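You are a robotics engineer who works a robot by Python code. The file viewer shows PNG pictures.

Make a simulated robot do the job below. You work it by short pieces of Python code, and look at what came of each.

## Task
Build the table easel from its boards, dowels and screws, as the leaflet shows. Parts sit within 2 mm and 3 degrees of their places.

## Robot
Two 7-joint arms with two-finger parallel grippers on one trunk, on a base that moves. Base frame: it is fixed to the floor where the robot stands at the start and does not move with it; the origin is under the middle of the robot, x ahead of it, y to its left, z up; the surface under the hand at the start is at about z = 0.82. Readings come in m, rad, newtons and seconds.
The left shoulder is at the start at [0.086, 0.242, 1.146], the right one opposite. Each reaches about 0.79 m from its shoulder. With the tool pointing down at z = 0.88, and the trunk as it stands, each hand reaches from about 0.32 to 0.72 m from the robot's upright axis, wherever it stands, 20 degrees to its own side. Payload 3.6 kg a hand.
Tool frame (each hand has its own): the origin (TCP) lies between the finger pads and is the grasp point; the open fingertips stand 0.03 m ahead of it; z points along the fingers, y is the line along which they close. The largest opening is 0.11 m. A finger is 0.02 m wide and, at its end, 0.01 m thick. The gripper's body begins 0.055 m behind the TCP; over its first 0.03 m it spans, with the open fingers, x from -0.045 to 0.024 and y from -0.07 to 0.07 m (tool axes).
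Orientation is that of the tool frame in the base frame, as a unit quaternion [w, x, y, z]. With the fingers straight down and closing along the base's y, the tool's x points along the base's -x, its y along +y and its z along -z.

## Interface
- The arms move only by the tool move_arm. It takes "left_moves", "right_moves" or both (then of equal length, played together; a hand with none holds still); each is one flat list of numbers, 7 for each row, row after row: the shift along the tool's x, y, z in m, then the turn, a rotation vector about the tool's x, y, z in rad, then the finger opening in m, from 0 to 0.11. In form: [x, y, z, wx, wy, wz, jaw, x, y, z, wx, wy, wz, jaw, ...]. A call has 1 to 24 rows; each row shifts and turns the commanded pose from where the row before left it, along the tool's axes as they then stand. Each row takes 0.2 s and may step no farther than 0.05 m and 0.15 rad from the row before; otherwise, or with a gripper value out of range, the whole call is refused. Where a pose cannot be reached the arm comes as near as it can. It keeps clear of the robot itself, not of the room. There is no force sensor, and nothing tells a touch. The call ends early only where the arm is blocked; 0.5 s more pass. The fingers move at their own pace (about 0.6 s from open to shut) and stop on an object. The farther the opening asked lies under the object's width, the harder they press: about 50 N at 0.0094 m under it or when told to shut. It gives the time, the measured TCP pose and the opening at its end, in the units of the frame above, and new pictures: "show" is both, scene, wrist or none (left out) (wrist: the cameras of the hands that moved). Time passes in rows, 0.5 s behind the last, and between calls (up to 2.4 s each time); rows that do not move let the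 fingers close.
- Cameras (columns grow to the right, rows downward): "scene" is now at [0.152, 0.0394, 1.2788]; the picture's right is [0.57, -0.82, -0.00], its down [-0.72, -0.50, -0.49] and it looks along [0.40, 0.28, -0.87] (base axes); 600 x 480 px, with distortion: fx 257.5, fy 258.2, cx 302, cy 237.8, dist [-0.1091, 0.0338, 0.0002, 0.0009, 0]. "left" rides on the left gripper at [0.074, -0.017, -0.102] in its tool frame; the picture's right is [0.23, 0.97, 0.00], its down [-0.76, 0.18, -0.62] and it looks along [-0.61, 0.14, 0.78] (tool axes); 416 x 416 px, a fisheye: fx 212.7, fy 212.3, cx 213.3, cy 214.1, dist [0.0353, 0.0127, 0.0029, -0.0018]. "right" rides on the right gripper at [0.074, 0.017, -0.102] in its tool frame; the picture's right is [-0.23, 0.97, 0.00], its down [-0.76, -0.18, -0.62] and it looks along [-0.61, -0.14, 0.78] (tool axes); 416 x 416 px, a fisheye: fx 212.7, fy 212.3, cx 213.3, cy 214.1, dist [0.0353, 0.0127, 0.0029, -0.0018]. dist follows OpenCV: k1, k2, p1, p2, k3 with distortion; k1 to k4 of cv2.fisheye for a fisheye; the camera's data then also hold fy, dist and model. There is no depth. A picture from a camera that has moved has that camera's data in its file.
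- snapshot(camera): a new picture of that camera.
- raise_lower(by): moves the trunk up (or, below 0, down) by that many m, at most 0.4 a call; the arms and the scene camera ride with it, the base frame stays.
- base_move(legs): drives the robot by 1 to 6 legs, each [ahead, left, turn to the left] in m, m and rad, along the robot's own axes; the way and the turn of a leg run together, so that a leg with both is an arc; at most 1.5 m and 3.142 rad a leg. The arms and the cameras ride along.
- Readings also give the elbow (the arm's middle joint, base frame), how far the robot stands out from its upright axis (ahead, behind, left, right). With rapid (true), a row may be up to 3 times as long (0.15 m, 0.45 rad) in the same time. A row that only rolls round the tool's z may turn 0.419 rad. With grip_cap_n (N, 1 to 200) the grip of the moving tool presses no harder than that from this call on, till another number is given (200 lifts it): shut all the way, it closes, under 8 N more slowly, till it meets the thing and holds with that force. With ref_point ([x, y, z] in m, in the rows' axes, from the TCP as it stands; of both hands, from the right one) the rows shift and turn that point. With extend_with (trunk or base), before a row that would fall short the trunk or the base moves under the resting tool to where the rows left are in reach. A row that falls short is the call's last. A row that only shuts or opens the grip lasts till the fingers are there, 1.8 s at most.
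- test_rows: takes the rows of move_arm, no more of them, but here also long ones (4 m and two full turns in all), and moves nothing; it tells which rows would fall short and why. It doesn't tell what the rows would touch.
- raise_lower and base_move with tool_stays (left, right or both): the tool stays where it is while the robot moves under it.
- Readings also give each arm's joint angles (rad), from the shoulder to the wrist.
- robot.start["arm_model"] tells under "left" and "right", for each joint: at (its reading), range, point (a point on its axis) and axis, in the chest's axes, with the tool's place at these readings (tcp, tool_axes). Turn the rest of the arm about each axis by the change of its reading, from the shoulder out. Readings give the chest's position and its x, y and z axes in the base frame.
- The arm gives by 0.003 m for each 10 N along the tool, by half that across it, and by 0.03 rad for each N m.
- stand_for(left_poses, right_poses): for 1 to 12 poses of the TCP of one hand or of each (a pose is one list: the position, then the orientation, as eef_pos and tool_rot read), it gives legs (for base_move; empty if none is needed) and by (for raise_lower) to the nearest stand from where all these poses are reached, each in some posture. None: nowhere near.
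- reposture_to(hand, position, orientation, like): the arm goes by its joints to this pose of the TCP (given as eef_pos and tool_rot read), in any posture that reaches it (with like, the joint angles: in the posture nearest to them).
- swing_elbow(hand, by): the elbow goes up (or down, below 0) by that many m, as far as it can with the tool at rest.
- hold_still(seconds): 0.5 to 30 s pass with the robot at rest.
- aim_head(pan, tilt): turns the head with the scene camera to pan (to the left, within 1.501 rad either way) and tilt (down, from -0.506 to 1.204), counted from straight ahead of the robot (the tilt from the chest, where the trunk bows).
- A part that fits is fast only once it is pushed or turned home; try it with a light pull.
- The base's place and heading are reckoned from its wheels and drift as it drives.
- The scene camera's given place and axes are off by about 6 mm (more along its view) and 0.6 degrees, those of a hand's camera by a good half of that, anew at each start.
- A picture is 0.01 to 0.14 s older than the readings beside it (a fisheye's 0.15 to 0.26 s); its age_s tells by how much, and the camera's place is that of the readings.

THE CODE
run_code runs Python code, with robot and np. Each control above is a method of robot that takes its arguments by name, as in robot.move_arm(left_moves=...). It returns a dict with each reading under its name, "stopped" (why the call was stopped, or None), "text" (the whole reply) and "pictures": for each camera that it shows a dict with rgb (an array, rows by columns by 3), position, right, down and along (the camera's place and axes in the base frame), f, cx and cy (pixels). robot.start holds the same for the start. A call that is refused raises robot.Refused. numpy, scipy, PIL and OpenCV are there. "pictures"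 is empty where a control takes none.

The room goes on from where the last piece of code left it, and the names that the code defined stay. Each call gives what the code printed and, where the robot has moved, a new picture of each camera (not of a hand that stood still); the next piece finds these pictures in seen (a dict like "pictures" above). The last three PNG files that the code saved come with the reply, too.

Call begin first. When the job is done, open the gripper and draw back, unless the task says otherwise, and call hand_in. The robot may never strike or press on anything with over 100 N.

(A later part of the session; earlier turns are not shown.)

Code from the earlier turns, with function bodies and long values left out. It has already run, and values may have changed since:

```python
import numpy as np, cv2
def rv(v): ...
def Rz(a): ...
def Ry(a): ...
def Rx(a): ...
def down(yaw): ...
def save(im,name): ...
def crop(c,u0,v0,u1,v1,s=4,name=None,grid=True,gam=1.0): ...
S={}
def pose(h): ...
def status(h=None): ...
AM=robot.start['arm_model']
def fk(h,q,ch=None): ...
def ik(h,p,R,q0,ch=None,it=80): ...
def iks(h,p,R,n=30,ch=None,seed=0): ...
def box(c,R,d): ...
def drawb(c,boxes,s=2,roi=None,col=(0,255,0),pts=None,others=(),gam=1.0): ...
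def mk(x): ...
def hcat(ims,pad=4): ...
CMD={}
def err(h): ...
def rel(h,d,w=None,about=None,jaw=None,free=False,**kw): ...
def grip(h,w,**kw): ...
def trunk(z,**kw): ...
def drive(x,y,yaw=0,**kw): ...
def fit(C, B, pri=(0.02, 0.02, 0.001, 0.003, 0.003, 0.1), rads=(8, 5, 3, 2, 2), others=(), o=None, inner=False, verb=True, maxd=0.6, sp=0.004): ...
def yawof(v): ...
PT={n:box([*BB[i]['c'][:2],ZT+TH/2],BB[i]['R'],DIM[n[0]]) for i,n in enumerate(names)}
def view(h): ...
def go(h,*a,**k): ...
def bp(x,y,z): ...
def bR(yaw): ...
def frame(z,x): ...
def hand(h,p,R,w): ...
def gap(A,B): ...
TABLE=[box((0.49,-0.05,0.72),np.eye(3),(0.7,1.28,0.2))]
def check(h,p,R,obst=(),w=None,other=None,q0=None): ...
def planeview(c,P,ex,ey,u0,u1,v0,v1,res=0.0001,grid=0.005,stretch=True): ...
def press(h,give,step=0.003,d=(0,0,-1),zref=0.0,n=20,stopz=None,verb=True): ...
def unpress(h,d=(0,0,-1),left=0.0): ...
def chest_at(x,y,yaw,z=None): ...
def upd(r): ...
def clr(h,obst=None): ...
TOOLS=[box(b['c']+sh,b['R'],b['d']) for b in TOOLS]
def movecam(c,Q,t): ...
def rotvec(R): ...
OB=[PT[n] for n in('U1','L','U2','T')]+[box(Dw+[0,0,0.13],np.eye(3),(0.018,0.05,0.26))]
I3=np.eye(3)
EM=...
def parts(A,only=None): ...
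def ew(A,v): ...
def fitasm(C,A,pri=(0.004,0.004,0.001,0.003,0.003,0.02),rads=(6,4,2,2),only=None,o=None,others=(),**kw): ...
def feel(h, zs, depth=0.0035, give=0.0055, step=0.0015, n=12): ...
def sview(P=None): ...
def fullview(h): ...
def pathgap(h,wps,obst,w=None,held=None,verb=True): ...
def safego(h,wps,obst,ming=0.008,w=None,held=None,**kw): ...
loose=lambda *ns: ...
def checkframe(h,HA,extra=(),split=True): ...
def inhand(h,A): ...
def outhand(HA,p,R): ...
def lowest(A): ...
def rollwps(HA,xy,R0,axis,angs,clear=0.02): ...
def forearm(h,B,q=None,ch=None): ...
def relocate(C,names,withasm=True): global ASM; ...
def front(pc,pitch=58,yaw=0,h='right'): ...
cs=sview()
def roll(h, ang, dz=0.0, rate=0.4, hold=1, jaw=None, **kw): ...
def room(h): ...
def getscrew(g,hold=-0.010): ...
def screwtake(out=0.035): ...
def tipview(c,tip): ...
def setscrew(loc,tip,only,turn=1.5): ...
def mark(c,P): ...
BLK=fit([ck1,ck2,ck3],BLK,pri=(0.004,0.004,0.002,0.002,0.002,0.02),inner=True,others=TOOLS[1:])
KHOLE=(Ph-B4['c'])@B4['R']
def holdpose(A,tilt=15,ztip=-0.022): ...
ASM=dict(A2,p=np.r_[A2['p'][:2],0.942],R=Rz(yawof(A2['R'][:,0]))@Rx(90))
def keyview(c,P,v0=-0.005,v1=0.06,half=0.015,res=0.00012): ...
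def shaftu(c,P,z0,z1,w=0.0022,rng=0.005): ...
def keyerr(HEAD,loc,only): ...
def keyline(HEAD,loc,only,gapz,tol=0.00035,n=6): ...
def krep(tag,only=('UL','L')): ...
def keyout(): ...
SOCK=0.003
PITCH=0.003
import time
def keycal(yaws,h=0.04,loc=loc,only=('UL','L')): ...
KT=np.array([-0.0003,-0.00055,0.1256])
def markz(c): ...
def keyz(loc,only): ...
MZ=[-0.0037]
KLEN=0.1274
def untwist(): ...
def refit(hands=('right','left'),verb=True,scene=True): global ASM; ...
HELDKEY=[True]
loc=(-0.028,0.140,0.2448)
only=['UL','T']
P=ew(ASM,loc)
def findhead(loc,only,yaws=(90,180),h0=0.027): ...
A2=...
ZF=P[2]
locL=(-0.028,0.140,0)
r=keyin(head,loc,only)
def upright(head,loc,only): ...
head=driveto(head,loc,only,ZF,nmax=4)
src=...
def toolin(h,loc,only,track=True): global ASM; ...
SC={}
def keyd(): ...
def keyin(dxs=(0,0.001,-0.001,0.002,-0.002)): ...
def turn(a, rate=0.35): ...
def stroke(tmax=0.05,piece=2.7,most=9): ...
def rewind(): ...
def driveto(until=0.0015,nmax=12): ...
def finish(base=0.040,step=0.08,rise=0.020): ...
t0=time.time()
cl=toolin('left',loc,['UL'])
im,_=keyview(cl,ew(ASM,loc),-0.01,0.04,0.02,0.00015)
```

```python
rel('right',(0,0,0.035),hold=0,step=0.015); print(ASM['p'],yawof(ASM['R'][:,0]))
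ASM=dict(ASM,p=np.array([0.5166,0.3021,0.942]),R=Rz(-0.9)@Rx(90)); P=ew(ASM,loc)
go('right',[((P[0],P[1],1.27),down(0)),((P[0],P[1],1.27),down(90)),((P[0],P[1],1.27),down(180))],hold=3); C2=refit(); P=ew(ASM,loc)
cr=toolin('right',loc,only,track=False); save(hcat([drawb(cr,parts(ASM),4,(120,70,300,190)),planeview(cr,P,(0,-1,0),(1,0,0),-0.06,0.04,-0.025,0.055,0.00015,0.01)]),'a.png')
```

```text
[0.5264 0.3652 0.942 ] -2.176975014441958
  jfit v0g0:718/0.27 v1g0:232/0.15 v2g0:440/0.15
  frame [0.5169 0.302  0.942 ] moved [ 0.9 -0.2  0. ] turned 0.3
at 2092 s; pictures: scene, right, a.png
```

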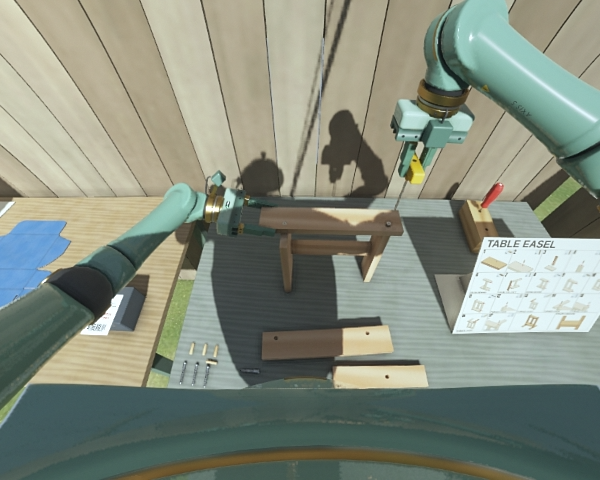

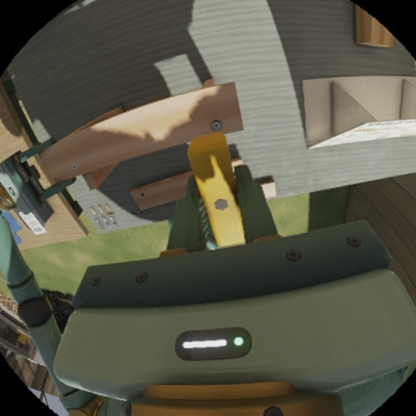

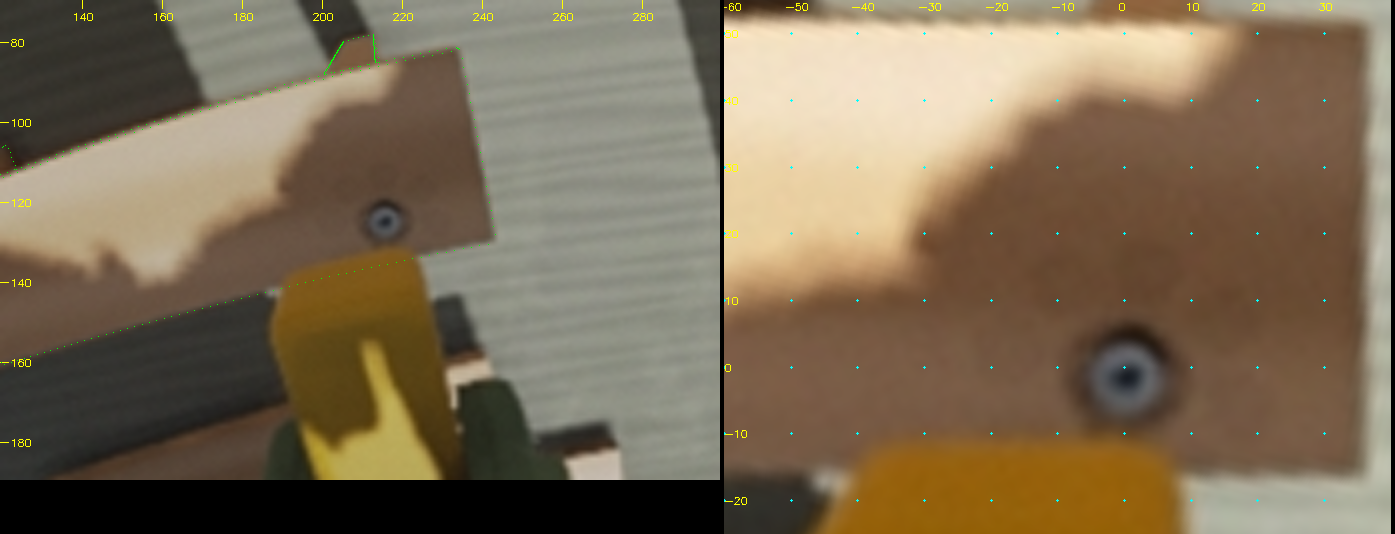

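```python
src='''
KMASK=np.zeros((416,416),np.uint8); cv2.fillPoly(KMASK,[np.array([(184,146),(191,136),(223,129),(230,138),(234,162),(251,163),(257,183),(267,188),(278,236),(364,220),(415,290),(415,415),(0,415),(60,300),(88,265),(165,252),(176,200),(186,188),(190,172)])],1)
KMASK=cv2.dilate(KMASK,np.ones((11,11),np.uint8))>0
def valid(c,uv,m=4):
    H,W=c['rgb'].shape[:2]; ok=(uv[:,0]>m)&(uv[:,0]<W-1-m)&(uv[:,1]>m)&(uv[:,1]<H-1-m)
    if c['model']=='fisheye': ok&=np.hypot(uv[:,0]-c['cx'],uv[:,1]-c['cy'])<236
    if c.get('hand')=='right' and HELDKEY[0]: q=np.clip(np.nan_to_num(uv),0,415).astype(int); ok&=~KMASK[q[:,1],q[:,0]]
    return ok
def toolin(h,loc,only,track=True):
    global ASM
    c=fullview(h); o=ew(ASM,loc); A2=fitasm([c],ASM,pri=(0.004,0.003,0.001,0.003,0.003,0.012),only=only,o=o,inner=True,sp=0.003,verb=False,rads=(5,3,2,2))
    d=ew(A2,loc)-o; SC['dev']=d
    if np.abs(d).max()>0.007: raise RuntimeError('fit far off %s'%(d*1e3).round(1))
    if track and h=='right' and 'anchor' in SC:
        # the frame can only swing about the left grip
        a=SC['anchor']; r=(o-a)*[1,1,0]; ang=0.5*np.cross(r,d)[2]/(r@r+0.01); Qz=rv([0,0,ang]); ASM=dict(ASM,p=a+Qz@(ASM['p']-a),R=Qz@ASM['R'])
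    Q=ASM['R']@A2['R'].T; t=ASM['p']-Q@A2['p']; return movecam(c,Q,t)
'''
open('helpers30.py','w').write(src); exec(src); SC['anchor']=pose('left')[0]
t=keycal((255,165),loc=locL,only=('UL','L')); print(t*1e3,KT*1e3); KT[:2]=t
SC.update(loc=loc,only=only,off=[0.0002,-0.0005],h=0.0078); P=ew(ASM,loc)
for yaw in(200,235):
    go('right',[((P[0],P[1],ZF+0.04+KT[2]),down(yaw)),((P[0],P[1],ZF+0.013+KT[2]),down(yaw))][yaw>200:],hold=2,test=False)
    for i in range(2): d=keyd(); print(yaw,(d*1e3).round(1),'dev',(SC['dev']*1e3).round(1))
```

```text
255 0.7999999999999414 [-0.6 -1.2 40.5]
165 -0.10000000000005317 [-1.2 -1.5 40.1]
[ 0.8643 -0.5796] [  0.9891  -0.58   128.8372]
200 [-0.5  0.6 -4.7] dev [-0.9  1.5  0.1]
200 [-0.5  0.6 -4.5] dev [-0.5  1.5  0.1]
235 [-0.3  0.9 -4.1] dev [1.9 1.9 1.2]
235 [-0.3  0.9 -4.1] dev [1.1 1.9 1.2]
at 2102 s; pictures: scene, right, a.png
```

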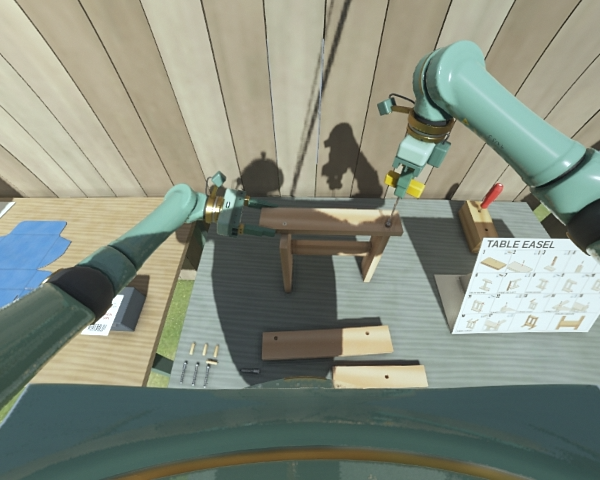

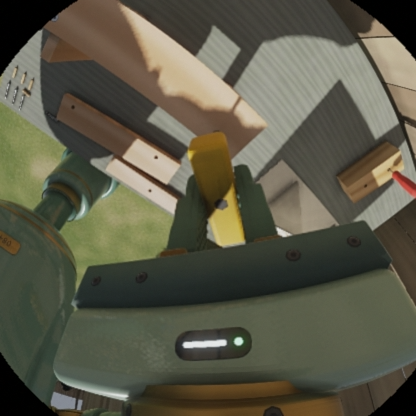

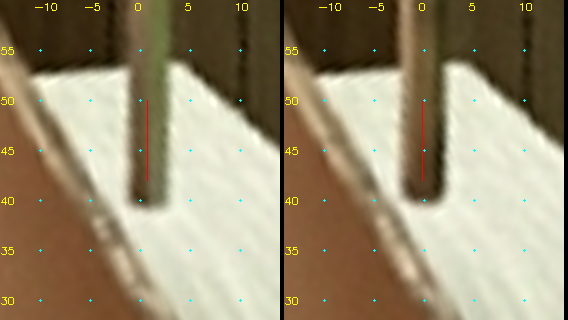

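```python
src='''
def rewind():
    untwist()
    keyout(); n=int((-room('right')[1]-0.25)/(np.pi/3)); y=(yawof(-CMD['right'][1][:,0])+100)%360-100
    while y+n*60>SC.get('ymax',250): n-=1
    p,R=CMD['right']; tp=p+R@KT; roll('right',-n*np.pi/3,rate=0.4,hold=0); p,R=CMD['right']; rel('right',tp-p-R@KT,hold=0)
'''
open('helpers31.py','w').write(src); exec(src)
t0=time.time(); r=keyin(); print(r)
if r[0] and stroke(): ok=driveto()
print(KT*1e3,time.time()-t0,SC)
cl=toolin('left',loc,['UL']); im,_=keyview(cl,ew(ASM,loc),-0.01,0.04,0.02,0.00015); save(im,'a.png')
```

```text
(True, 2, 0.4, 0)
  turned 5.1 head 5.2 (by pitch 5.4) twist 34 give [-0.9  0.2  4. ] socket [-0.8 -0.7]
(True, 4, 0.4, 0)  turned 4.9 head 2.7 (by pitch 2.9) twist 30 give [-0.  -0.5  2.7] socket [ 0.7 -0.4]
(True, 4, 0.4, 0)  turned 3.9 head 0.2 (by pitch 1.0) twist 32 give [-0.  -0.7  4.5] socket [ 1.  -0.6]
[  0.8643  -0.5796 129.0146] 160.67649960517883 {'loc': (-0.028, 0.14, 0.2448), 'only': ['UL', 'T'], 'off': [0.0002, -0.0005], 'h': np.float64(0.0007169885042199152), 't': array([ 0.001 , -0.0006,  0.1238]), 'anchor': array([0.5064, 0.3533, 1.0802]), 'dev': array([-0.0022,  0.0014,  0.0014])}
at 2140 s; pictures: scene, right, a.png
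```

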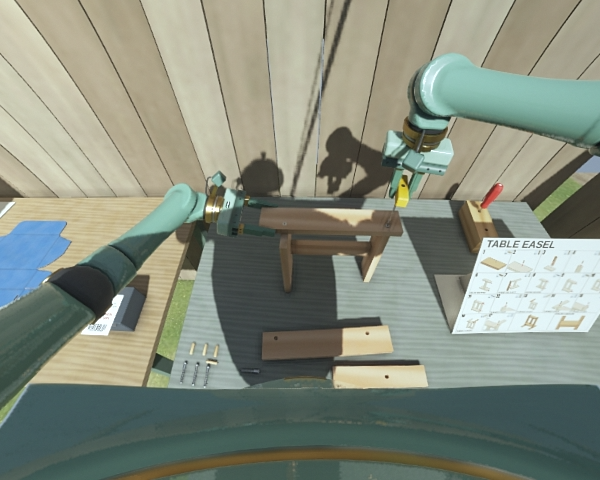

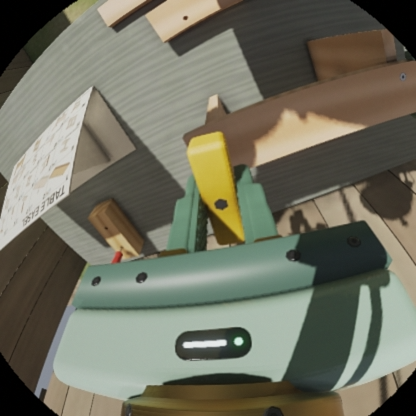

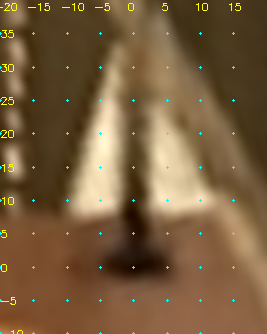

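```python
rewind(); r=keyin(); print(r)
if r[0]: done=finish(base=0.040,rise=0.022); print(done)
```

```text
(True, 2, 0.7, 0)
  twist 36 34 31 37 33 37 40 35 39 33 33 39 38 37 38 38 41 41 38 35 37 44 41 40 38 38 38 38 38 35 38 43 43 39 39 40 47 50 59 66 | turned 3.5 head -1.9 (by pitch -0.9) left [ -3.  -5. -10.]
True
at 2175 s; pictures: scene, right
```

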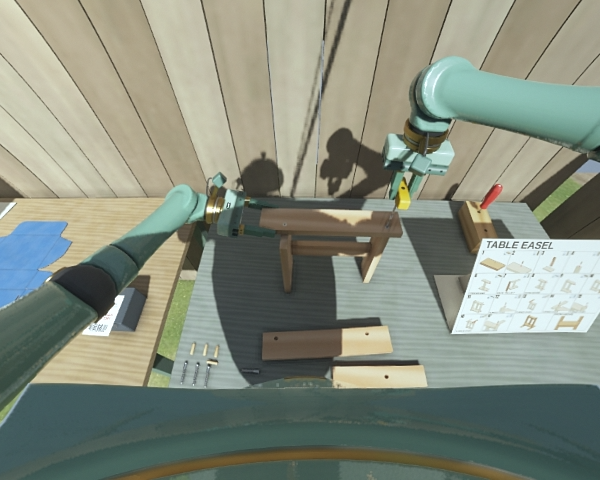

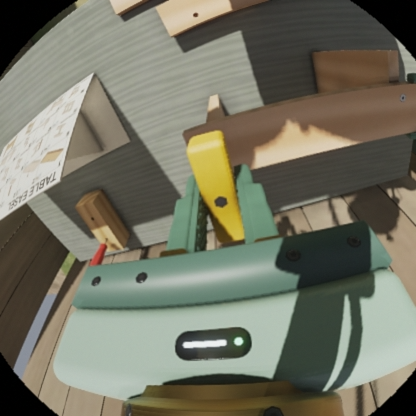

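```python
untwist(); keyout(); rel('right',(0,0,0.06),free=True,step=0.02)
P=ew(ASM,loc); go('right',[((P[0]+0.02,P[1],1.27),down(20))],hold=3); SC.pop('anchor')
grip('left',0.10); p,R=CMD['left']; safego('left',[(p-R[:,2]*0.07,R),((0.40,0.50,1.19),Rx(-40)@down(50)),((0.28,0.52,1.20),down(10),0.022)],parts(ASM),step=0.03,ming=0.004)
C2=refit(('right',)); cr=toolin('right',loc,only,track=False); save(planeview(cr,ew(ASM,loc),(0,-1,0),(1,0,0),-0.02,0.02,-0.02,0.02,0.0001),'a.png')
```

```text
path: parts 0.015 other hand 0.305 table 0.236 arm 0.147 ik 0.0000 [ 0.93  1.19 -0.98  2.47  2.16 -2.16  2.11]
  jfit v0g0:647/0.17 v1g0:461/0.15
  frame [0.516  0.3022 0.942 ] moved [-0.4  0.2  0. ] turned 0.2
at 2184 s; pictures: scene, right, left, a.png
```

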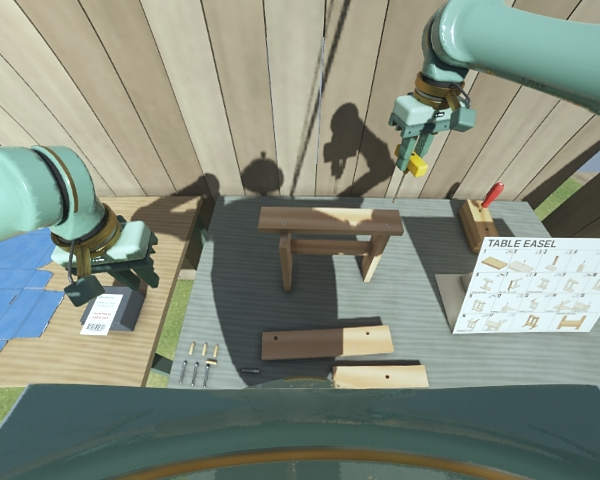

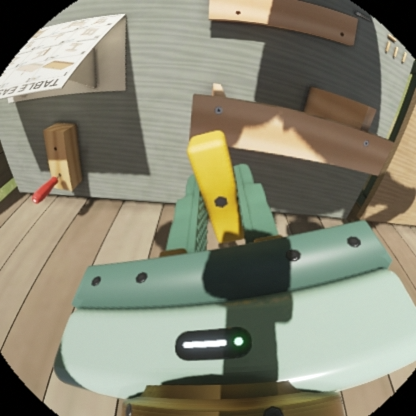

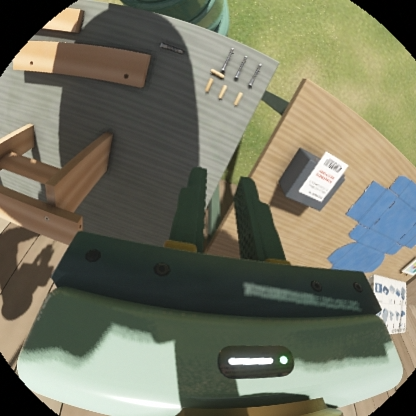

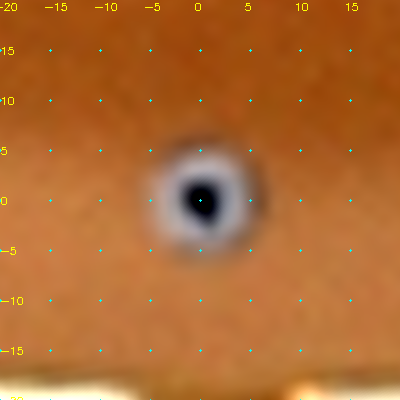

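```python
def toblock():
    go('right',[(bp(0.40,-0.24,S['chest position'][2]-0.12),bR(35))],step=0.035); trunk(1.45)
    drive(-0.005,-0.15,50,turnfirst=True)
def blockfit(c):
    global BLK
    B=fit(c,BLK,pri=(0.006,0.006,0.0005,0.002,0.002,0.02),inner=True,others=TOOLS[1:2],rads=(10,6,4,2,2)); BLK=box(np.r_[B['c'][:2],BLK['c'][2]],Rz(yawof(B['R'][:,0])),BLK['d']); return B['c']+B['R']@KHOLE
def keyback():
    R=down(82.9); Ph=BLK['c']+BLK['R']@KHOLE
    safego('right',[((0.56,-0.27,1.30),R),((Ph[0],Ph[1],1.25),R),((Ph[0],Ph[1],1.07),R)],parts(ASM)+TOOLS[:2],step=0.035,hold=3,held=[box((0,0,0.065),I3,(0.01,0.01,0.135))]); clr('right')
    c=view('right'); z,sc=markz(c); print('mark',z*1e3,sc)
    if sc>0.15: KT[2]=z+KLEN
    Ph=blockfit(c); d=Ph-(c['tp']+c['tR']@KT); print(d*1e3); rel('right',(d[0],d[1],d[2]+0.006),step=0.02,hold=3)
    c=view('right'); Ph=blockfit(c); d=Ph-(c['tp']+c['tR']@KT); print(d*1e3)
    if np.hypot(d[0],d[1])>0.0007: rel('right',(d[0]*0.8,d[1]*0.8,0),hold=1)
    zs=pose('right')[0][2]+d[2]
    for dx in(0,-0.0028,0.0056,-0.0084):
        if dx: rel('right',(0,0,err('right')[0][2]+0.003),hold=0); rel('right',R[:,0]*dx,hold=1)
        if feel('right',zs,depth=0.008,give=0.003,step=0.002): return zs
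    raise RuntimeError('not in')
toblock(); zs=keyback()
```

```text
path: parts 0.048 other hand 0.411 table 0.117 arm 0.184 ik 0.0001 [ 1.94  1.65 -2.54  1.44  1.93 -1.13 -0.5 ]
  right arm clear 0.184 [ 1.67  1.63 -2.31  1.43  1.96 -1.08 -0.52] [ 0.43  -0.489  1.431]
mark 3.926630063501704 0.5013455152511597
  fit n 168/173 med 0.13 in 0.86 e [-8.1 -6.5 -0.   0.4  0.2 -7.2] sd [0.2 0.1 0.4 1.8 2.  2.1]
[ -8.9933  -5.4927 -50.2262]
  fit n 168/169 med 0.15 in 0.91 e [-0.4  0.9  0.4  0.5 -0.3 -0.1] sd [0.2 0.1 0.4 1.7 2.  1.9]
[-0.4611 -0.9262 -6.9699]
  depth/give -5.4/0.4 -3.2/0.2 -0.4/-0.6 1.3/-0.3 2.6/0.4 5.0/0.0 7.2/-0.2 8.3/0.7
at 2204 s; pictures: scene, right, left
```

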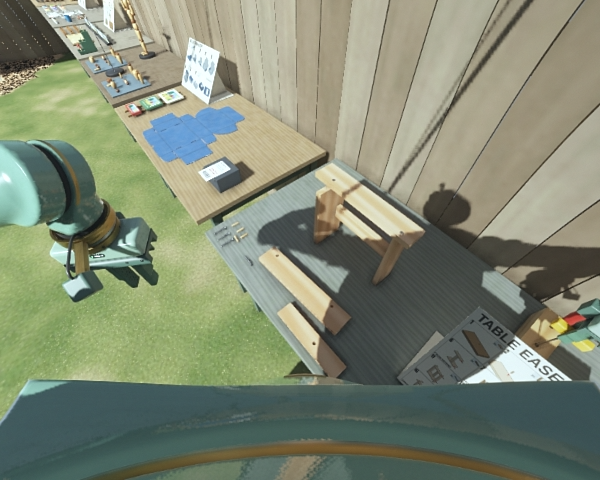

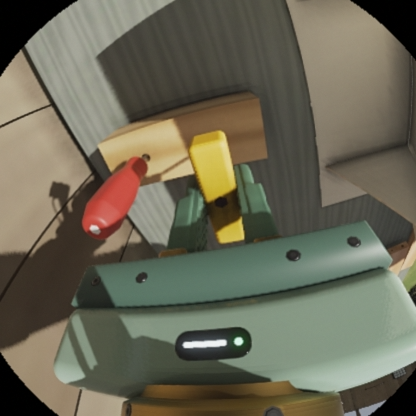

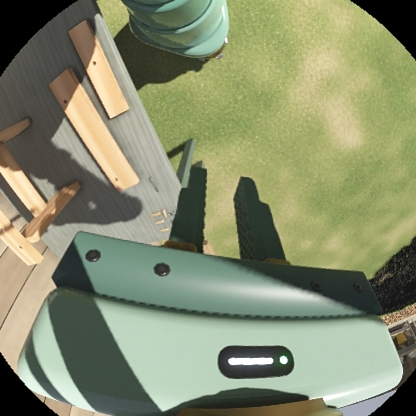

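```python
def keydown(zs):
    rel('right',(0,0,zs-0.055-CMD['right'][0][2]),step=0.012,hold=1); print(err('right')[0]*1e3)
    feel('right',zs,depth=0.07,give=0.002,step=0.002,n=6); unpress('right'); grip('right',0.042); HELDKEY[0]=False
    rel('right',(0,0,0.06),step=0.02,free=True,hold=2); c=view('right'); save(crop(c,110,60,330,280,3,gam=0.8),'a.png')
    p=CMD['right'][0]; go('right',[((p[0],p[1],1.20),None),((0.58,-0.30,1.27),None),((0.46,-0.08,1.28),down(80),0.022)],step=0.035); clr('right')
keydown(zs)
drive(-0.16,0.20,0); status()
```

```text
[-1.3357  1.6581 -0.4301]
  depth/give 57.2/-0.2 58.5/0.5 60.3/0.7 60.4/2.6
  right arm clear 0.293 [ 1.45  1.19 -1.34  2.13  2.29 -2.08  1.11] [ 0.496 -0.362  1.438]
left p [0.1153 0.4644 1.2324] x [-0.988 -0.157 -0.001] z [ 0.     0.004 -1.   ] w 0.0223 q [ 1.2   1.23 -1.27  2.46  2.09 -2.    2.03] elb [-0.0123  0.7229  1.4085]
right p [ 0.1977 -0.1103  1.281 ] x [-0.86  -0.51   0.003] z [-0.004  0.002 -1.   ] w 0.0221 q [ 1.44  1.19 -1.34  2.13  2.29 -2.08  1.1 ] elb [ 0.0051 -0.3253  1.4388]
t 2219.2 base [-0.1621  0.1978 -0.0009] chest [-0.1573  0.1977  1.4532] stopped None
at 2219 s; pictures: scene, right, left, a.png
```

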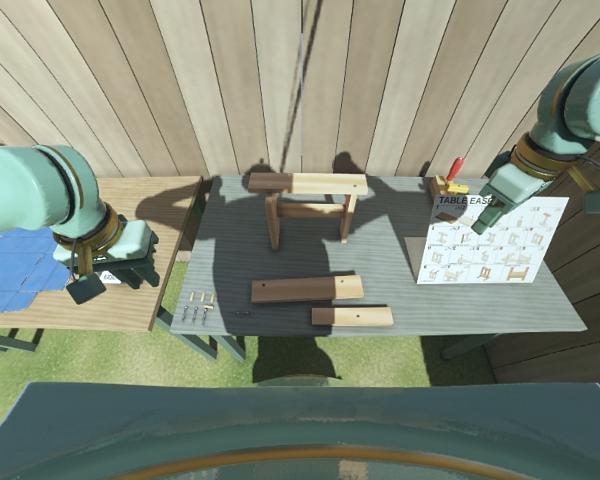

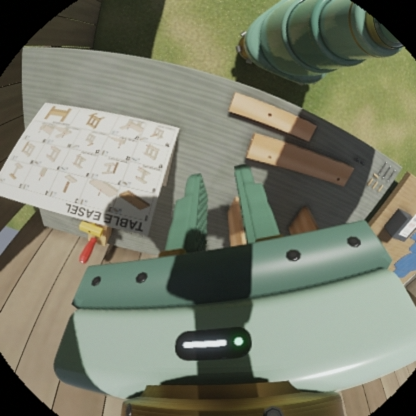

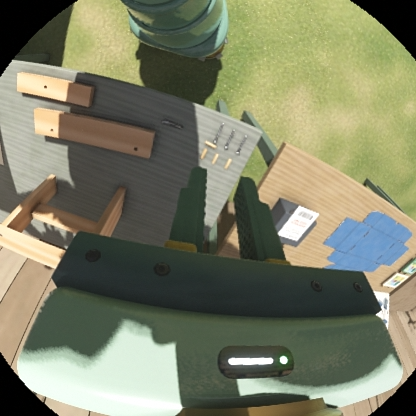

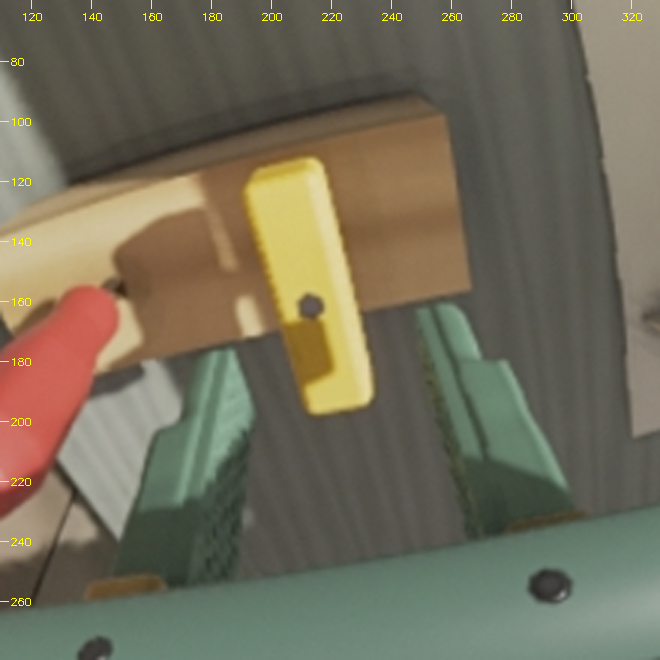

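```python
def frontgrip(A,zE=0.102,xE=0.0): 
    return ew(A,(xE,0,zE)),A['R']@frame((1,0,0),(0,0,1))
pg,Rg=frontgrip(ASM); HA0=dict(p=(ASM['p']-pg)@Rg,R=Rg.T@ASM['R'],has=ASM['has'])
wps=rollwps(HA0,pg,Rg,ASM['R'][:,0],np.arange(0,-181,-15),0.005)
rg=np.array(AM['left']['range'])
for st in((-0.16,0.20,0,1.2),(-0.16,0.10,0,1.2),(-0.16,0.10,0,1.3),(-0.12,0.05,0,1.25),(-0.20,0.05,0,1.2),(-0.12,0.15,-15,1.25)):
    ch=chest_at(*st); best=None
    for m,q0 in iks('left',*wps[6],n=14,ch=ch)[:8]:
        Q=[q0]; ok=True
        for seq,ins in((wps[7:],len(Q)),(wps[5::-1],0)):
            q=q0
            for p,R in seq:
                q,e=ik('left',p,R,q,ch,it=25); ok&=e<1e-3; Q.insert(0,q) if ins==0 else Q.append(q)
        if not ok: continue
        Q=np.array(Q); mar=np.minimum(Q-rg[:,0],rg[:,1]-Q).min(); g=min(forearm('left',TABLE+loose('U1'),q,ch) for q in Q)
        if best is None or mar+g*3>best[0]: best=(mar+g*3,mar,g,Q[0].round(2),Q[-1].round(2),fk('left',Q[0],ch)[2][3].round(2))
    print(st,best)
```

```text
(-0.16, 0.2, 0, 1.2) (np.float64(0.3775497369309805), np.float64(0.2503620523534178), np.float64(0.04239589485918757), array([ 1.33, -0.15, -2.25,  0.77,  0.21, -1.22, -2.07]), array([ 1.01, -0.04, -1.34,  0.85, -0.48, -1.04,  0.53]), array([0.15, 0.37, 1.11]))
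(-0.16, 0.1, 0, 1.2) (np.float64(0.45099886336978856), np.float64(0.323849073014419), np.float64(0.042383263451789846), array([ 1.4 ,  0.14, -2.24,  1.08,  0.09, -1.28, -1.98]), array([ 0.92,  0.25, -1.21,  1.14, -0.51, -0.95,  0.42]), array([0.17, 0.36, 1.13]))
(-0.16, 0.1, 0, 1.3) (np.float64(0.45753187310299526), np.float64(0.3302469362084379), np.float64(0.04242831229818578), array([ 0.81, -0.06, -0.99,  0.46, -1.39, -0.75, -2.12]), array([ 0.69, -0.07, -0.6 ,  0.65, -1.67, -0.58,  0.78]), array([0.1 , 0.3 , 1.09]))
(-0.12, 0.05, 0, 1.25) (np.float64(0.4493030260851144), np.float64(0.3221328191507209), np.float64(0.04239006897813116), array([ 1.31,  0.29, -2.24,  1.21, -0.03, -1.4 , -1.87]), array([ 0.82,  0.41, -1.28,  1.28, -0.6 , -1.  ,  0.59]), array([0.19, 0.36, 1.15]))
(-0.2, 0.05, 0, 1.2) (np.float64(0.45724023646993994), np.float64(0.33007121380948945), np.float64(0.042389674220150164), array([ 1.37,  0.17, -2.24,  0.87, -0.08, -1.04, -1.95]), array([ 0.96,  0.25, -1.15,  0.94, -0.67, -0.73,  0.48]), array([0.12, 0.32, 1.12]))
(-0.12, 0.15, -15, 1.25) (np.float64(0.6240699500652944), np.float64(0.4969179889253814), np.float64(0.04238398704663765), array([ 1.22,  0.43, -2.07,  1.37,  0.13, -1.69, -1.94]), array([ 0.71,  0.48, -1.18,  1.43, -0.45, -1.32,  0.57]), array([0.25, 0.41, 1.13]))
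at 2219 s; pictures: none, as the robot has not moved
```

```python
import inspect, time
status()
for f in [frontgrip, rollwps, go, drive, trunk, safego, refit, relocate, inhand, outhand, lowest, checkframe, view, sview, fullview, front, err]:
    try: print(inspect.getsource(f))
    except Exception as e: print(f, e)
```

```text
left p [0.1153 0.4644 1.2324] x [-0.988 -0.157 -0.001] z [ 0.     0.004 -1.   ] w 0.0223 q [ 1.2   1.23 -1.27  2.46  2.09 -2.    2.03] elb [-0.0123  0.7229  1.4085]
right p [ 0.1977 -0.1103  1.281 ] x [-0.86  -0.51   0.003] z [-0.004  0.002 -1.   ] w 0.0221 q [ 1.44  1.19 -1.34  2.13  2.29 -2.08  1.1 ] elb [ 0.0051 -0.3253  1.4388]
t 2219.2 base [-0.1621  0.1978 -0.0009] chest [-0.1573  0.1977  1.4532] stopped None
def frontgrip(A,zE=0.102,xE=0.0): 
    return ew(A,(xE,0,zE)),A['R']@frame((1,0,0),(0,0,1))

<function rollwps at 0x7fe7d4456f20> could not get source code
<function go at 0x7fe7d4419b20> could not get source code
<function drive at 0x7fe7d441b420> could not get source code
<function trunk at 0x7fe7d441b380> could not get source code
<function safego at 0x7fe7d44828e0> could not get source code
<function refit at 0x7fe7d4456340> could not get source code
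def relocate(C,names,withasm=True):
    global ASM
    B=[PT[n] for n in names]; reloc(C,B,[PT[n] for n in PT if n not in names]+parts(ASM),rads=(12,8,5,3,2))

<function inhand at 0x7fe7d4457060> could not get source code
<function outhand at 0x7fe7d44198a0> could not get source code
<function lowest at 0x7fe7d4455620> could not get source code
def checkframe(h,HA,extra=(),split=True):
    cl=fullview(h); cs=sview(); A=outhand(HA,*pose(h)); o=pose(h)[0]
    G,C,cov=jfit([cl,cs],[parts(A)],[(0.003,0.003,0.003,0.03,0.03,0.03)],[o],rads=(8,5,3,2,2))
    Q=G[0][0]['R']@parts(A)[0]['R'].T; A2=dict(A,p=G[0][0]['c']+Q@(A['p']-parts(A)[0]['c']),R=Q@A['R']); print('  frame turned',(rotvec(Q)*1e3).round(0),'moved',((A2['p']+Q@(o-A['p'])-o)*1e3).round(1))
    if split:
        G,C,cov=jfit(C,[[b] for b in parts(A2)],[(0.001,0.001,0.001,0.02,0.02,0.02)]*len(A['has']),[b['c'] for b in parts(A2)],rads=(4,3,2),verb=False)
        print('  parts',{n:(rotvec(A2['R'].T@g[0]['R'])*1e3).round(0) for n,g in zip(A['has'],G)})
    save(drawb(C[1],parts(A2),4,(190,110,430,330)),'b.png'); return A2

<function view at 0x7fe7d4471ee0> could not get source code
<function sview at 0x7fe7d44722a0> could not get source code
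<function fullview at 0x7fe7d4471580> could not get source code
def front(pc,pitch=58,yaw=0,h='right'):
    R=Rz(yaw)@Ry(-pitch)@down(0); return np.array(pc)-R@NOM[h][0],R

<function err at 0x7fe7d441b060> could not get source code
at 2219 s; pictures: none, as the robot has not moved
```

```python
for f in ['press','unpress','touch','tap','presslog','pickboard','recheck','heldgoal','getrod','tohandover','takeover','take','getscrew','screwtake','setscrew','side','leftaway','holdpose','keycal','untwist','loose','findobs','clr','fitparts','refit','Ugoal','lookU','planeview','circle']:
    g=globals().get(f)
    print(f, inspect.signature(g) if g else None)
cs=sview((0.42,0.25,0.9))
save(drawb(cs,parts(ASM)+[PT[n] for n in ['U1','F1','F2']],2),'a.png')
```

```text
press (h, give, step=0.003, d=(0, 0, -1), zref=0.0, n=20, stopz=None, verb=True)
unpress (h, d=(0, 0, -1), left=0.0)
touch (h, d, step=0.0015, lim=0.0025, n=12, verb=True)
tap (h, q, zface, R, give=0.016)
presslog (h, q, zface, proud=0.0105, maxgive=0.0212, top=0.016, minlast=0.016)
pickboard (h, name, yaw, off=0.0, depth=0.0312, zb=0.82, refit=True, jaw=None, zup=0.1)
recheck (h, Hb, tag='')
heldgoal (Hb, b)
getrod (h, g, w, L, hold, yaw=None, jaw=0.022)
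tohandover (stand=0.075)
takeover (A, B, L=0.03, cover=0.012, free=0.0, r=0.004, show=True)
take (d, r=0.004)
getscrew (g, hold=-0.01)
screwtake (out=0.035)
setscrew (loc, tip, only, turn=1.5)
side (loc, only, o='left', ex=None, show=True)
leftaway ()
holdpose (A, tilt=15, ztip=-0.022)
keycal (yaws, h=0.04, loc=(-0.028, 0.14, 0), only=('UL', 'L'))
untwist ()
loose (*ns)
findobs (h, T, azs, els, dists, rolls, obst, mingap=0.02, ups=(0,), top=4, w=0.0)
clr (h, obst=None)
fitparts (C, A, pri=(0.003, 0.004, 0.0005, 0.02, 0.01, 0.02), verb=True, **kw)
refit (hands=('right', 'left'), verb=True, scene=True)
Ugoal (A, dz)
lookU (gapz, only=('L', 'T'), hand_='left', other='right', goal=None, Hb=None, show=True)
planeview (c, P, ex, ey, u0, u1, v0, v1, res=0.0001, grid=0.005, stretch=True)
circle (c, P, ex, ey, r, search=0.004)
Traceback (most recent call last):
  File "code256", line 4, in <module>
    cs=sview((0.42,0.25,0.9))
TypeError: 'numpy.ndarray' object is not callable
at 2219 s; pictures: none, as the robot has not moved
```

```python
def aimhead(pan,tilt):
    r=upd(robot.aim_head(pan=pan,tilt=tilt)); return r['pictures']['scene']
def lookat(P):
    c=np.array(S['chest position']); ax=np.array(S['chest axes'])
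    hp=c+0.08*ax[0]+0.16*ax[2]; d=ax@(np.array(P)-hp)
    return aimhead(float(np.clip(np.arctan2(d[1],d[0]),-1.5,1.5)),float(np.clip(np.arctan2(-d[2],np.hypot(d[0],d[1])),-0.5,1.2)))
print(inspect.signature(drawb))
cs=sview((0.42,0.25,0.9))
save(drawb(cs,parts(ASM)+[PT[n] for n in ['U1','F1','F2']],2,(0,0,600,480)),'a.png')
print(ASM, {k:(v['c'],v['d']) for k,v in EM.items()})
```

```text
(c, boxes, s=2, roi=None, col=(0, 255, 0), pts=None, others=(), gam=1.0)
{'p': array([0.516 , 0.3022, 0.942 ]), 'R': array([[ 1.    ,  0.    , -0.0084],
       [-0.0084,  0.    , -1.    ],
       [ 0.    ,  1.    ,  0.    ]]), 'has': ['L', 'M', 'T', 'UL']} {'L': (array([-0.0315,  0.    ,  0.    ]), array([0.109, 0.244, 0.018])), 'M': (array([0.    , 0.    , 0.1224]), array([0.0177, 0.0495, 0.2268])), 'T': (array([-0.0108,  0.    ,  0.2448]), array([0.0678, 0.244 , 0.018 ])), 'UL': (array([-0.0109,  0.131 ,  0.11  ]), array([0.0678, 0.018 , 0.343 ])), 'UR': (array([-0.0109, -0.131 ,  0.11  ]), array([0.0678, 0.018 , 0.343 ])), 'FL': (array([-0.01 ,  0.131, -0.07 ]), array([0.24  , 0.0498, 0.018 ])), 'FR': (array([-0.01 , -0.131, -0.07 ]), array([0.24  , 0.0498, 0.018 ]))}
at 2220 s; pictures: scene, a.png
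```

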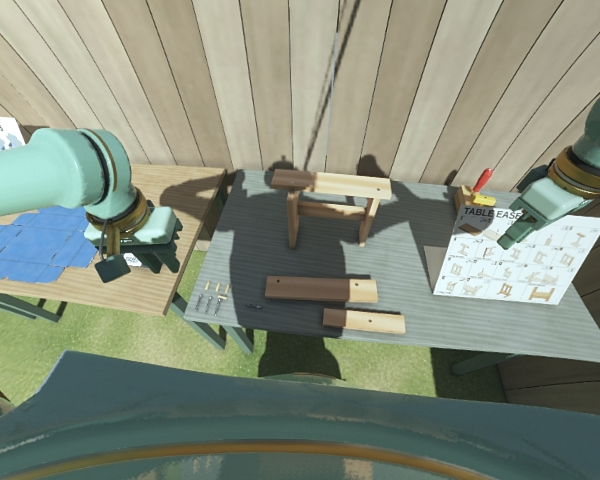

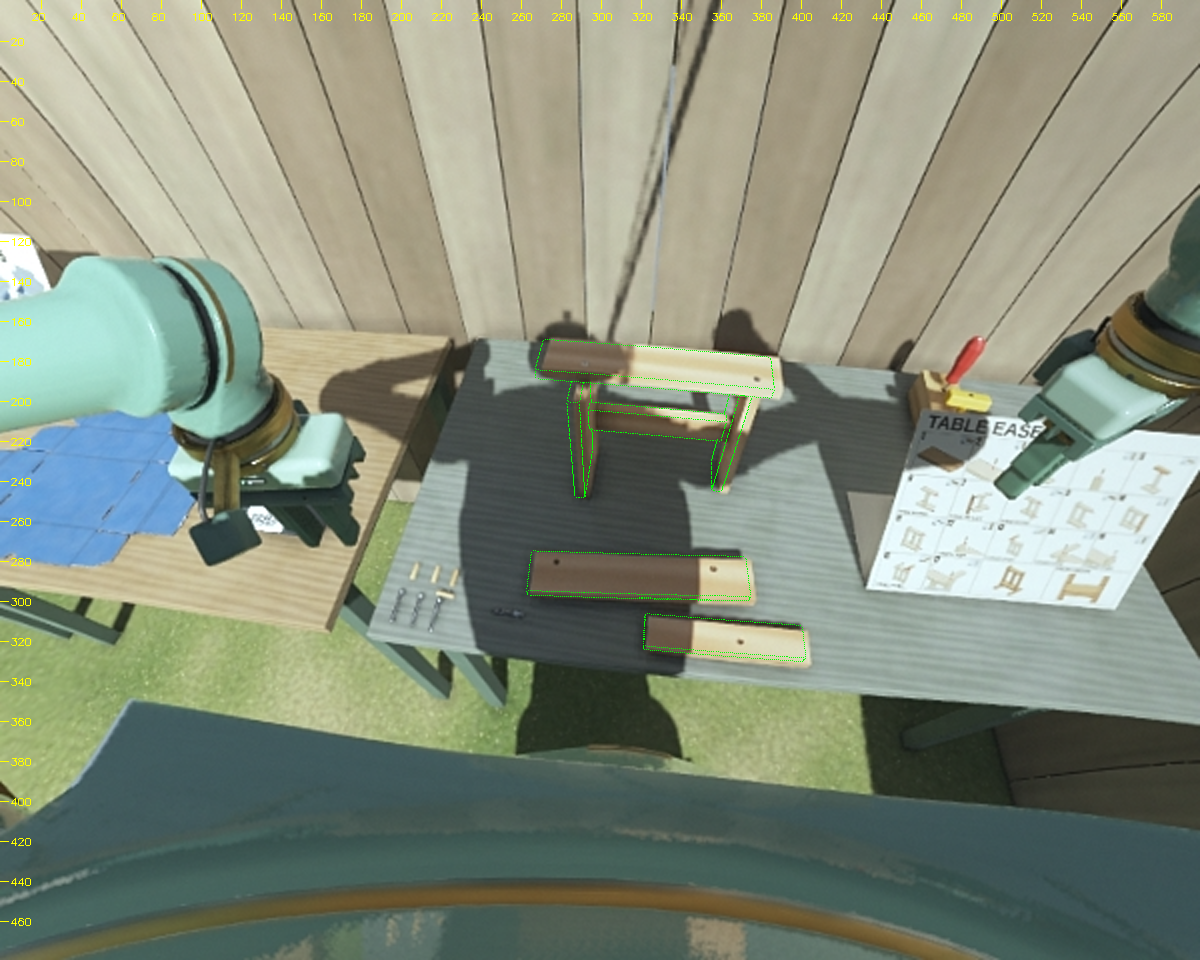

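```python
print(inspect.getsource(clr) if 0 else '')
rel('right',(-0.04,0.02,0.06),free=True,test=True)
drive(-0.12,0.15,-15)
status()
go('left',[((0.22,0.30,1.20),Rz(-10)@Ry(-35)@down(0))],hold=2)
cl=fullview('left'); cs=sview((0.42,0.2,0.9))
save(drawb(cl,parts(ASM)+[PT[n] for n in ['U1','F1','F2']],2,(0,0,416,416)),'a.png')
status()
```

```text
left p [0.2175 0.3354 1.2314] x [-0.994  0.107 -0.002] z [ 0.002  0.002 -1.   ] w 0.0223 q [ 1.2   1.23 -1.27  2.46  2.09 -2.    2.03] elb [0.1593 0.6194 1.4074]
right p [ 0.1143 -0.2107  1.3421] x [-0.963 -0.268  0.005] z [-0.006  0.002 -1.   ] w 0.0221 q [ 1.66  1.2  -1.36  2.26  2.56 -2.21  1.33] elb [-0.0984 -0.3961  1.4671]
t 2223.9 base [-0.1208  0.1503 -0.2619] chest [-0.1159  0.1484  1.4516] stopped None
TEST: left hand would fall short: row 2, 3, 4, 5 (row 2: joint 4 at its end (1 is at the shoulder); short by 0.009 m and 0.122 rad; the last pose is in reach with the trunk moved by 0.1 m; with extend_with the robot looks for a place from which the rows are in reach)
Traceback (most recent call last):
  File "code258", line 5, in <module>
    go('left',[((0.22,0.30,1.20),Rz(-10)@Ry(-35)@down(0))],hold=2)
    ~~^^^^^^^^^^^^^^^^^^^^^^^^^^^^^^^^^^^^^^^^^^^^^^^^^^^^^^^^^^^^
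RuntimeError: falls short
at 2224 s; pictures: scene, right, left
```

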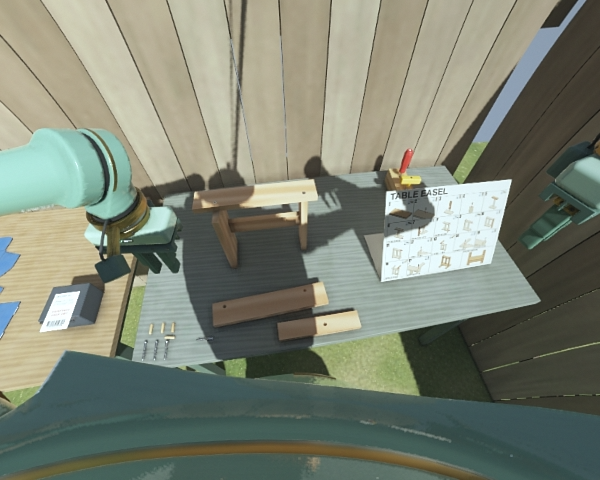

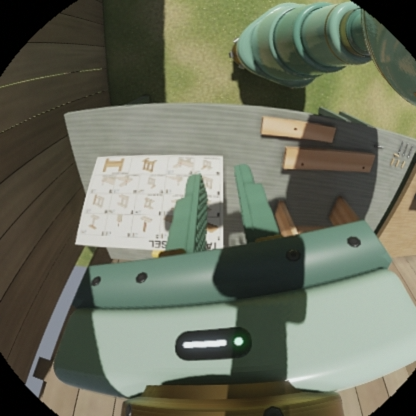

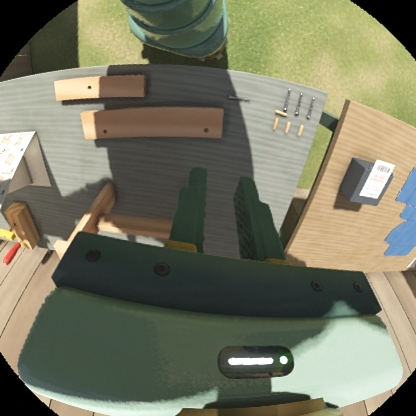

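```python
trunk(1.25)
cl=fullview('left'); relocate(cl,['U1','F1','F2'])
cl=fullview('left'); cs=sview((0.42,0.2,0.9))
A2=fitasm([cl],ASM,pri=(0.006,0.006,0.0005,0.002,0.002,0.02),rads=(8,5,3,2),inner=True)
print(A2['p'],yawof(A2['R'][:,0]))
save(drawb(cl,parts(A2)+[PT[n] for n in ['U1','F1','F2']],2,(0,0,416,416)),'a.png')
status()
p,R=frontgrip(A2); print(p,R)
q0=[1.22,0.43,-2.07,1.37,0.13,-1.69,-1.94]
OB=parts(A2)+[PT[n] for n in ['U1','F1','F2']]
for back in (0.0,0.12,0.16):
    q=check('left',p-R[:,2]*back+[0,0,0.0 if back<0.13 else 0.08],R,OB,0.075,q0=q0)
```

```text
fit n 296/298 med 0.13 in 0.99 e [ -5.8  -3.9  -1.8   0.3  -0.5 -12.8] sd [0.1 0.2 0.3 1.8 1.9 1.1]
Traceback (most recent call last):
  File "code259", line 4, in <module>
    A2=fitasm([cl],ASM,pri=(0.006,0.006,0.0005,0.002,0.002,0.02),rads=(8,5,3,2),inner=True)
ValueError: need at least one array to concatenate
at 2228 s; pictures: scene, right, left
```

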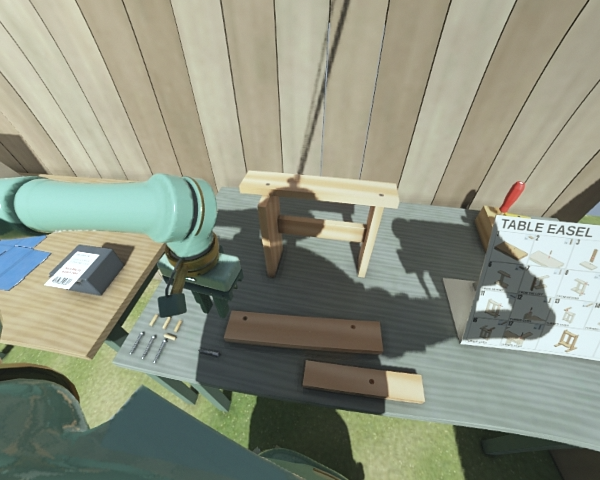

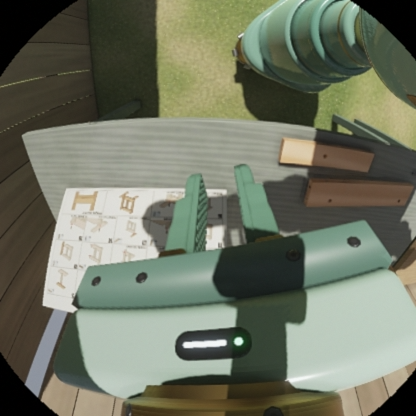

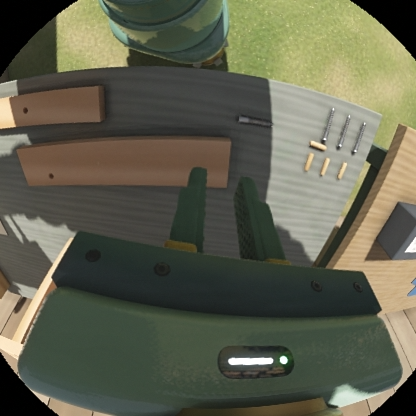

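```python
status()
p,R=frontgrip(ASM); print(p,R)
q0=[1.22,0.43,-2.07,1.37,0.13,-1.69,-1.94]
OB=parts(ASM)+[PT[n] for n in ['U1','F1','F2']]
for back,up in ((0.0,0),(0.12,0),(0.15,0.02),(0.17,0.15)):
    q=check('left',p-R[:,2]*back+[0,0,up],R,OB,0.075,q0=q0)
```

```text
left p [0.2275 0.3369 1.0189] x [-0.994  0.096  0.047] z [-0.046  0.014 -0.999] w 0.0223 q [ 1.29  1.26 -1.34  2.51  2.09 -1.96  2.04] elb [0.1834 0.6192 1.2075]
right p [ 0.1244 -0.2078  1.1398] x [-0.96  -0.28   0.006] z [-0.006  0.    -1.   ] w 0.0221 q [ 1.85  1.26 -1.44  2.37  2.6  -2.17  1.35] elb [-0.0775 -0.4063  1.2735]
t 2228.2 base [-0.1151  0.1495 -0.2492] chest [-0.0803  0.1411  1.2492] stopped None
[0.5152 0.2002 0.942 ] [[-0.0084 -0.      1.    ]
 [-1.     -0.     -0.0084]
 [ 0.     -1.      0.    ]]
 left q [ 1.26  0.48 -2.03  1.5   0.12 -1.81 -1.94] err 0.0000 other hand 0.387 table 0.064 leaflet 0.242 arm 0.313 parts 0.013 arm 0.037
 left q [ 1.06  0.56 -1.94  1.86  0.15 -2.25 -1.89] err 0.0000 other hand 0.336 table 0.064 leaflet 0.255 arm 0.343 parts 0.028 arm 0.043
 left q [ 1.02  0.58 -1.9   1.99  0.18 -2.39 -1.91] err 0.0000 other hand 0.314 table 0.084 leaflet 0.266 arm 0.355 parts 0.048 arm 0.074
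 left q [ 1.09  0.65 -1.66  2.38  0.43 -2.63 -2.09] err 0.0000 other hand 0.253 table 0.214 leaflet 0.298 arm 0.380 parts 0.096 arm 0.157
at 2228 s; pictures: none, as the robot has not moved
```

```python
print(np.round(AM['left']['range'],2))
pg,Rg=frontgrip(ASM)
Rtop=rv([np.radians(-90),0,0])@Rg
def jpath(h,q1,n=8,lift=0.0):
    q0=np.array(S[h+'_joint angles']); W=[]
    for t in np.linspace(0,1,n+1)[1:]:
        p,R,_,_=fk(h,q0+(np.array(q1)-q0)*t); W.append((p+[0,0,lift*np.sin(np.pi*t)],R))
    return W
P1=np.array([0.33,0.26,1.12])
q1=check('left',P1,Rtop,OB,0.03,q0=[1.05,0.55,-1.7,2.2,0.3,-2.3,-0.6])
W=jpath('left',q1,10)
for p,R in W: print(p.round(3),R[:,2].round(2),R[:,0].round(2))
pathgap('left',W,OB)
```

```text
[[-1.15  2.97]
 [-0.4   2.57]
 [-2.57  2.57]
 [ 0.03  2.51]
 [-2.86  2.86]
 [-2.86  2.86]
 [-3.    3.  ]]
 left q [ 1.02  0.81 -1.61  2.48  0.27 -2.52 -0.63] err 0.0258 other hand 0.351 table 0.251 leaflet 0.383 arm 0.416 parts 0.084 arm 0.188
[0.252 0.338 1.008] [ 0.11  0.07 -0.99] [-0.91  0.42 -0.07]
[0.278 0.335 1.002] [ 0.27  0.11 -0.96] [-0.71  0.69 -0.12]
[0.302 0.33  1.001] [ 0.42  0.13 -0.9 ] [-0.45  0.89 -0.09]
[0.323 0.321 1.005] [ 0.57  0.13 -0.81] [-0.18  0.98  0.03]
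[0.34  0.31  1.014] [ 0.7   0.13 -0.71] [0.05 0.97 0.22]
[0.352 0.297 1.027] [ 0.81  0.11 -0.58] [0.2  0.87 0.45]
[0.359 0.284 1.043] [ 0.9   0.08 -0.44] [0.26 0.7  0.67]
[0.36  0.271 1.063] [ 0.96  0.06 -0.28] [0.22 0.48 0.85]
[0.355 0.258 1.084] [ 0.99  0.04 -0.12] [0.11 0.24 0.96]
[0.344 0.248 1.106] [1.   0.03 0.04] [-0.04 -0.    1.  ]
  path: parts 0.037 other hand 0.341 table 0.144 arm 0.169 ik 0.0061 [ 1.26  0.78 -1.85  2.48  0.64 -2.83 -0.22]
at 2228 s; pictures: none, as the robot has not moved
```

```python
P1=np.array([0.37,0.20,1.0])
q1=check('left',P1,Rtop,OB,0.03,q0=[1.05,0.55,-1.7,2.2,0.3,-2.3,-0.6])
W=jpath('left',q1,10,lift=0.02)
W[-1]=(P1,Rtop)
g=pathgap('left',W,OB)
if g>0.02:
    go('left',W,hold=2); status('left')
    cl=fullview('left'); cs=sview()
    A2=fitasm([cl],ASM,pri=(0.006,0.006,0.0005,0.002,0.002,0.02),rads=(8,5,3,2),inner=True)
    print(A2['p'],yawof(A2['R'][:,0]))
    save(drawb(cl,parts(A2),2,(0,0,416,416)),'a.png')
```

```text
left q [ 0.99  0.62 -1.77  2.09  0.13 -2.35 -0.5 ] err 0.0002 other hand 0.334 table 0.131 leaflet 0.305 arm 0.351 parts 0.075 arm 0.105
  path: parts 0.014 other hand 0.329 table 0.122 arm 0.105 ik 0.0042 [ 1.25  0.54 -2.07  2.09  0.57 -2.66 -0.04]
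at 2228 s; pictures: none, as the robot has not moved
```

```python
for p,R in W:
    Hd=hand('left',p,R,0.022); print(p.round(3),[round(gap(Hd,[b]),3) for b in OB])
W2=[(np.array([min(p[0],0.335),p[1],p[2]]),R) for p,R in W[:-2]]+[((0.35,0.215,1.0),W[-2][1]),(P1,Rtop)]
g=pathgap('left',W2,OB)
```

```text
[0.259 0.336 1.007] [np.float64(0.127), np.float64(0.229), np.float64(0.276), np.float64(0.155), np.float64(0.118), np.float64(0.137), np.float64(0.202)]
[0.289 0.332 0.997] [np.float64(0.09), np.float64(0.197), np.float64(0.268), np.float64(0.126), np.float64(0.106), np.float64(0.125), np.float64(0.202)]
[0.317 0.325 0.99 ] [np.float64(0.066), np.float64(0.162), np.float64(0.259), np.float64(0.107), np.float64(0.098), np.float64(0.118), np.float64(0.206)]
[0.342 0.316 0.986] [np.float64(0.053), np.float64(0.132), np.float64(0.231), np.float64(0.098), np.float64(0.101), np.float64(0.121), np.float64(0.188)]
[0.362 0.304 0.984] [np.float64(0.032), np.float64(0.109), np.float64(0.202), np.float64(0.098), np.float64(0.111), np.float64(0.13), np.float64(0.174)]
[0.377 0.288 0.983] [np.float64(0.015), np.float64(0.094), np.float64(0.18), np.float64(0.094), np.float64(0.104), np.float64(0.122), np.float64(0.167)]
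[0.386 0.269 0.985] [np.float64(0.021), np.float64(0.086), np.float64(0.167), np.float64(0.087), np.float64(0.091), np.float64(0.11), np.float64(0.16)]
[0.389 0.248 0.988] [np.float64(0.026), np.float64(0.087), np.float64(0.163), np.float64(0.082), np.float64(0.087), np.float64(0.106), np.float64(0.153)]
[0.383 0.224 0.993] [np.float64(0.048), np.float64(0.094), np.float64(0.148), np.float64(0.081), np.float64(0.09), np.float64(0.109), np.float64(0.138)]
[0.37 0.2  1.  ] [np.float64(0.079), np.float64(0.109), np.float64(0.132), np.float64(0.088), np.float64(0.095), np.float64(0.113), np.float64(0.116)]
  path: parts 0.057 other hand 0.326 table 0.122 arm 0.105 ik 0.0042 [ 1.36  0.49 -2.19  2.09  0.83 -2.83  0.22]
at 2228 s; pictures: none, as the robot has not moved
```

```python
go('left',W2,hold=2); status('left')
cl=fullview('left'); cs=sview()
A2=fitasm([cl],ASM,pri=(0.006,0.006,0.0005,0.002,0.002,0.02),rads=(8,5,3,2),inner=True)
print(A2['p'],yawof(A2['R'][:,0]))
save(drawb(cl,parts(A2),2,(0,0,416,416)),'a.png')
```

```text
left p [0.3691 0.2008 0.9989] x [-0.013 -0.001  1.   ] z [1.    0.004 0.013] w 0.0223 q [ 1.2   0.56 -2.02  2.08  0.47 -2.6  -0.14] elb [0.2657 0.4501 1.1134]
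t 2235.0 base [-0.1151  0.1495 -0.2492] chest [-0.0822  0.1413  1.2509] stopped None
  fit n 523/551 med 0.15 in 0.88 e [ 3.6  0.  -0.2 -1.7  0.2 -2.5] sd [0.2 0.1 0.1 0.6 1.4 2.1]
[0.5199 0.3022 0.9416] -0.6235981323178013
at 2235 s; pictures: scene, left, a.png
```

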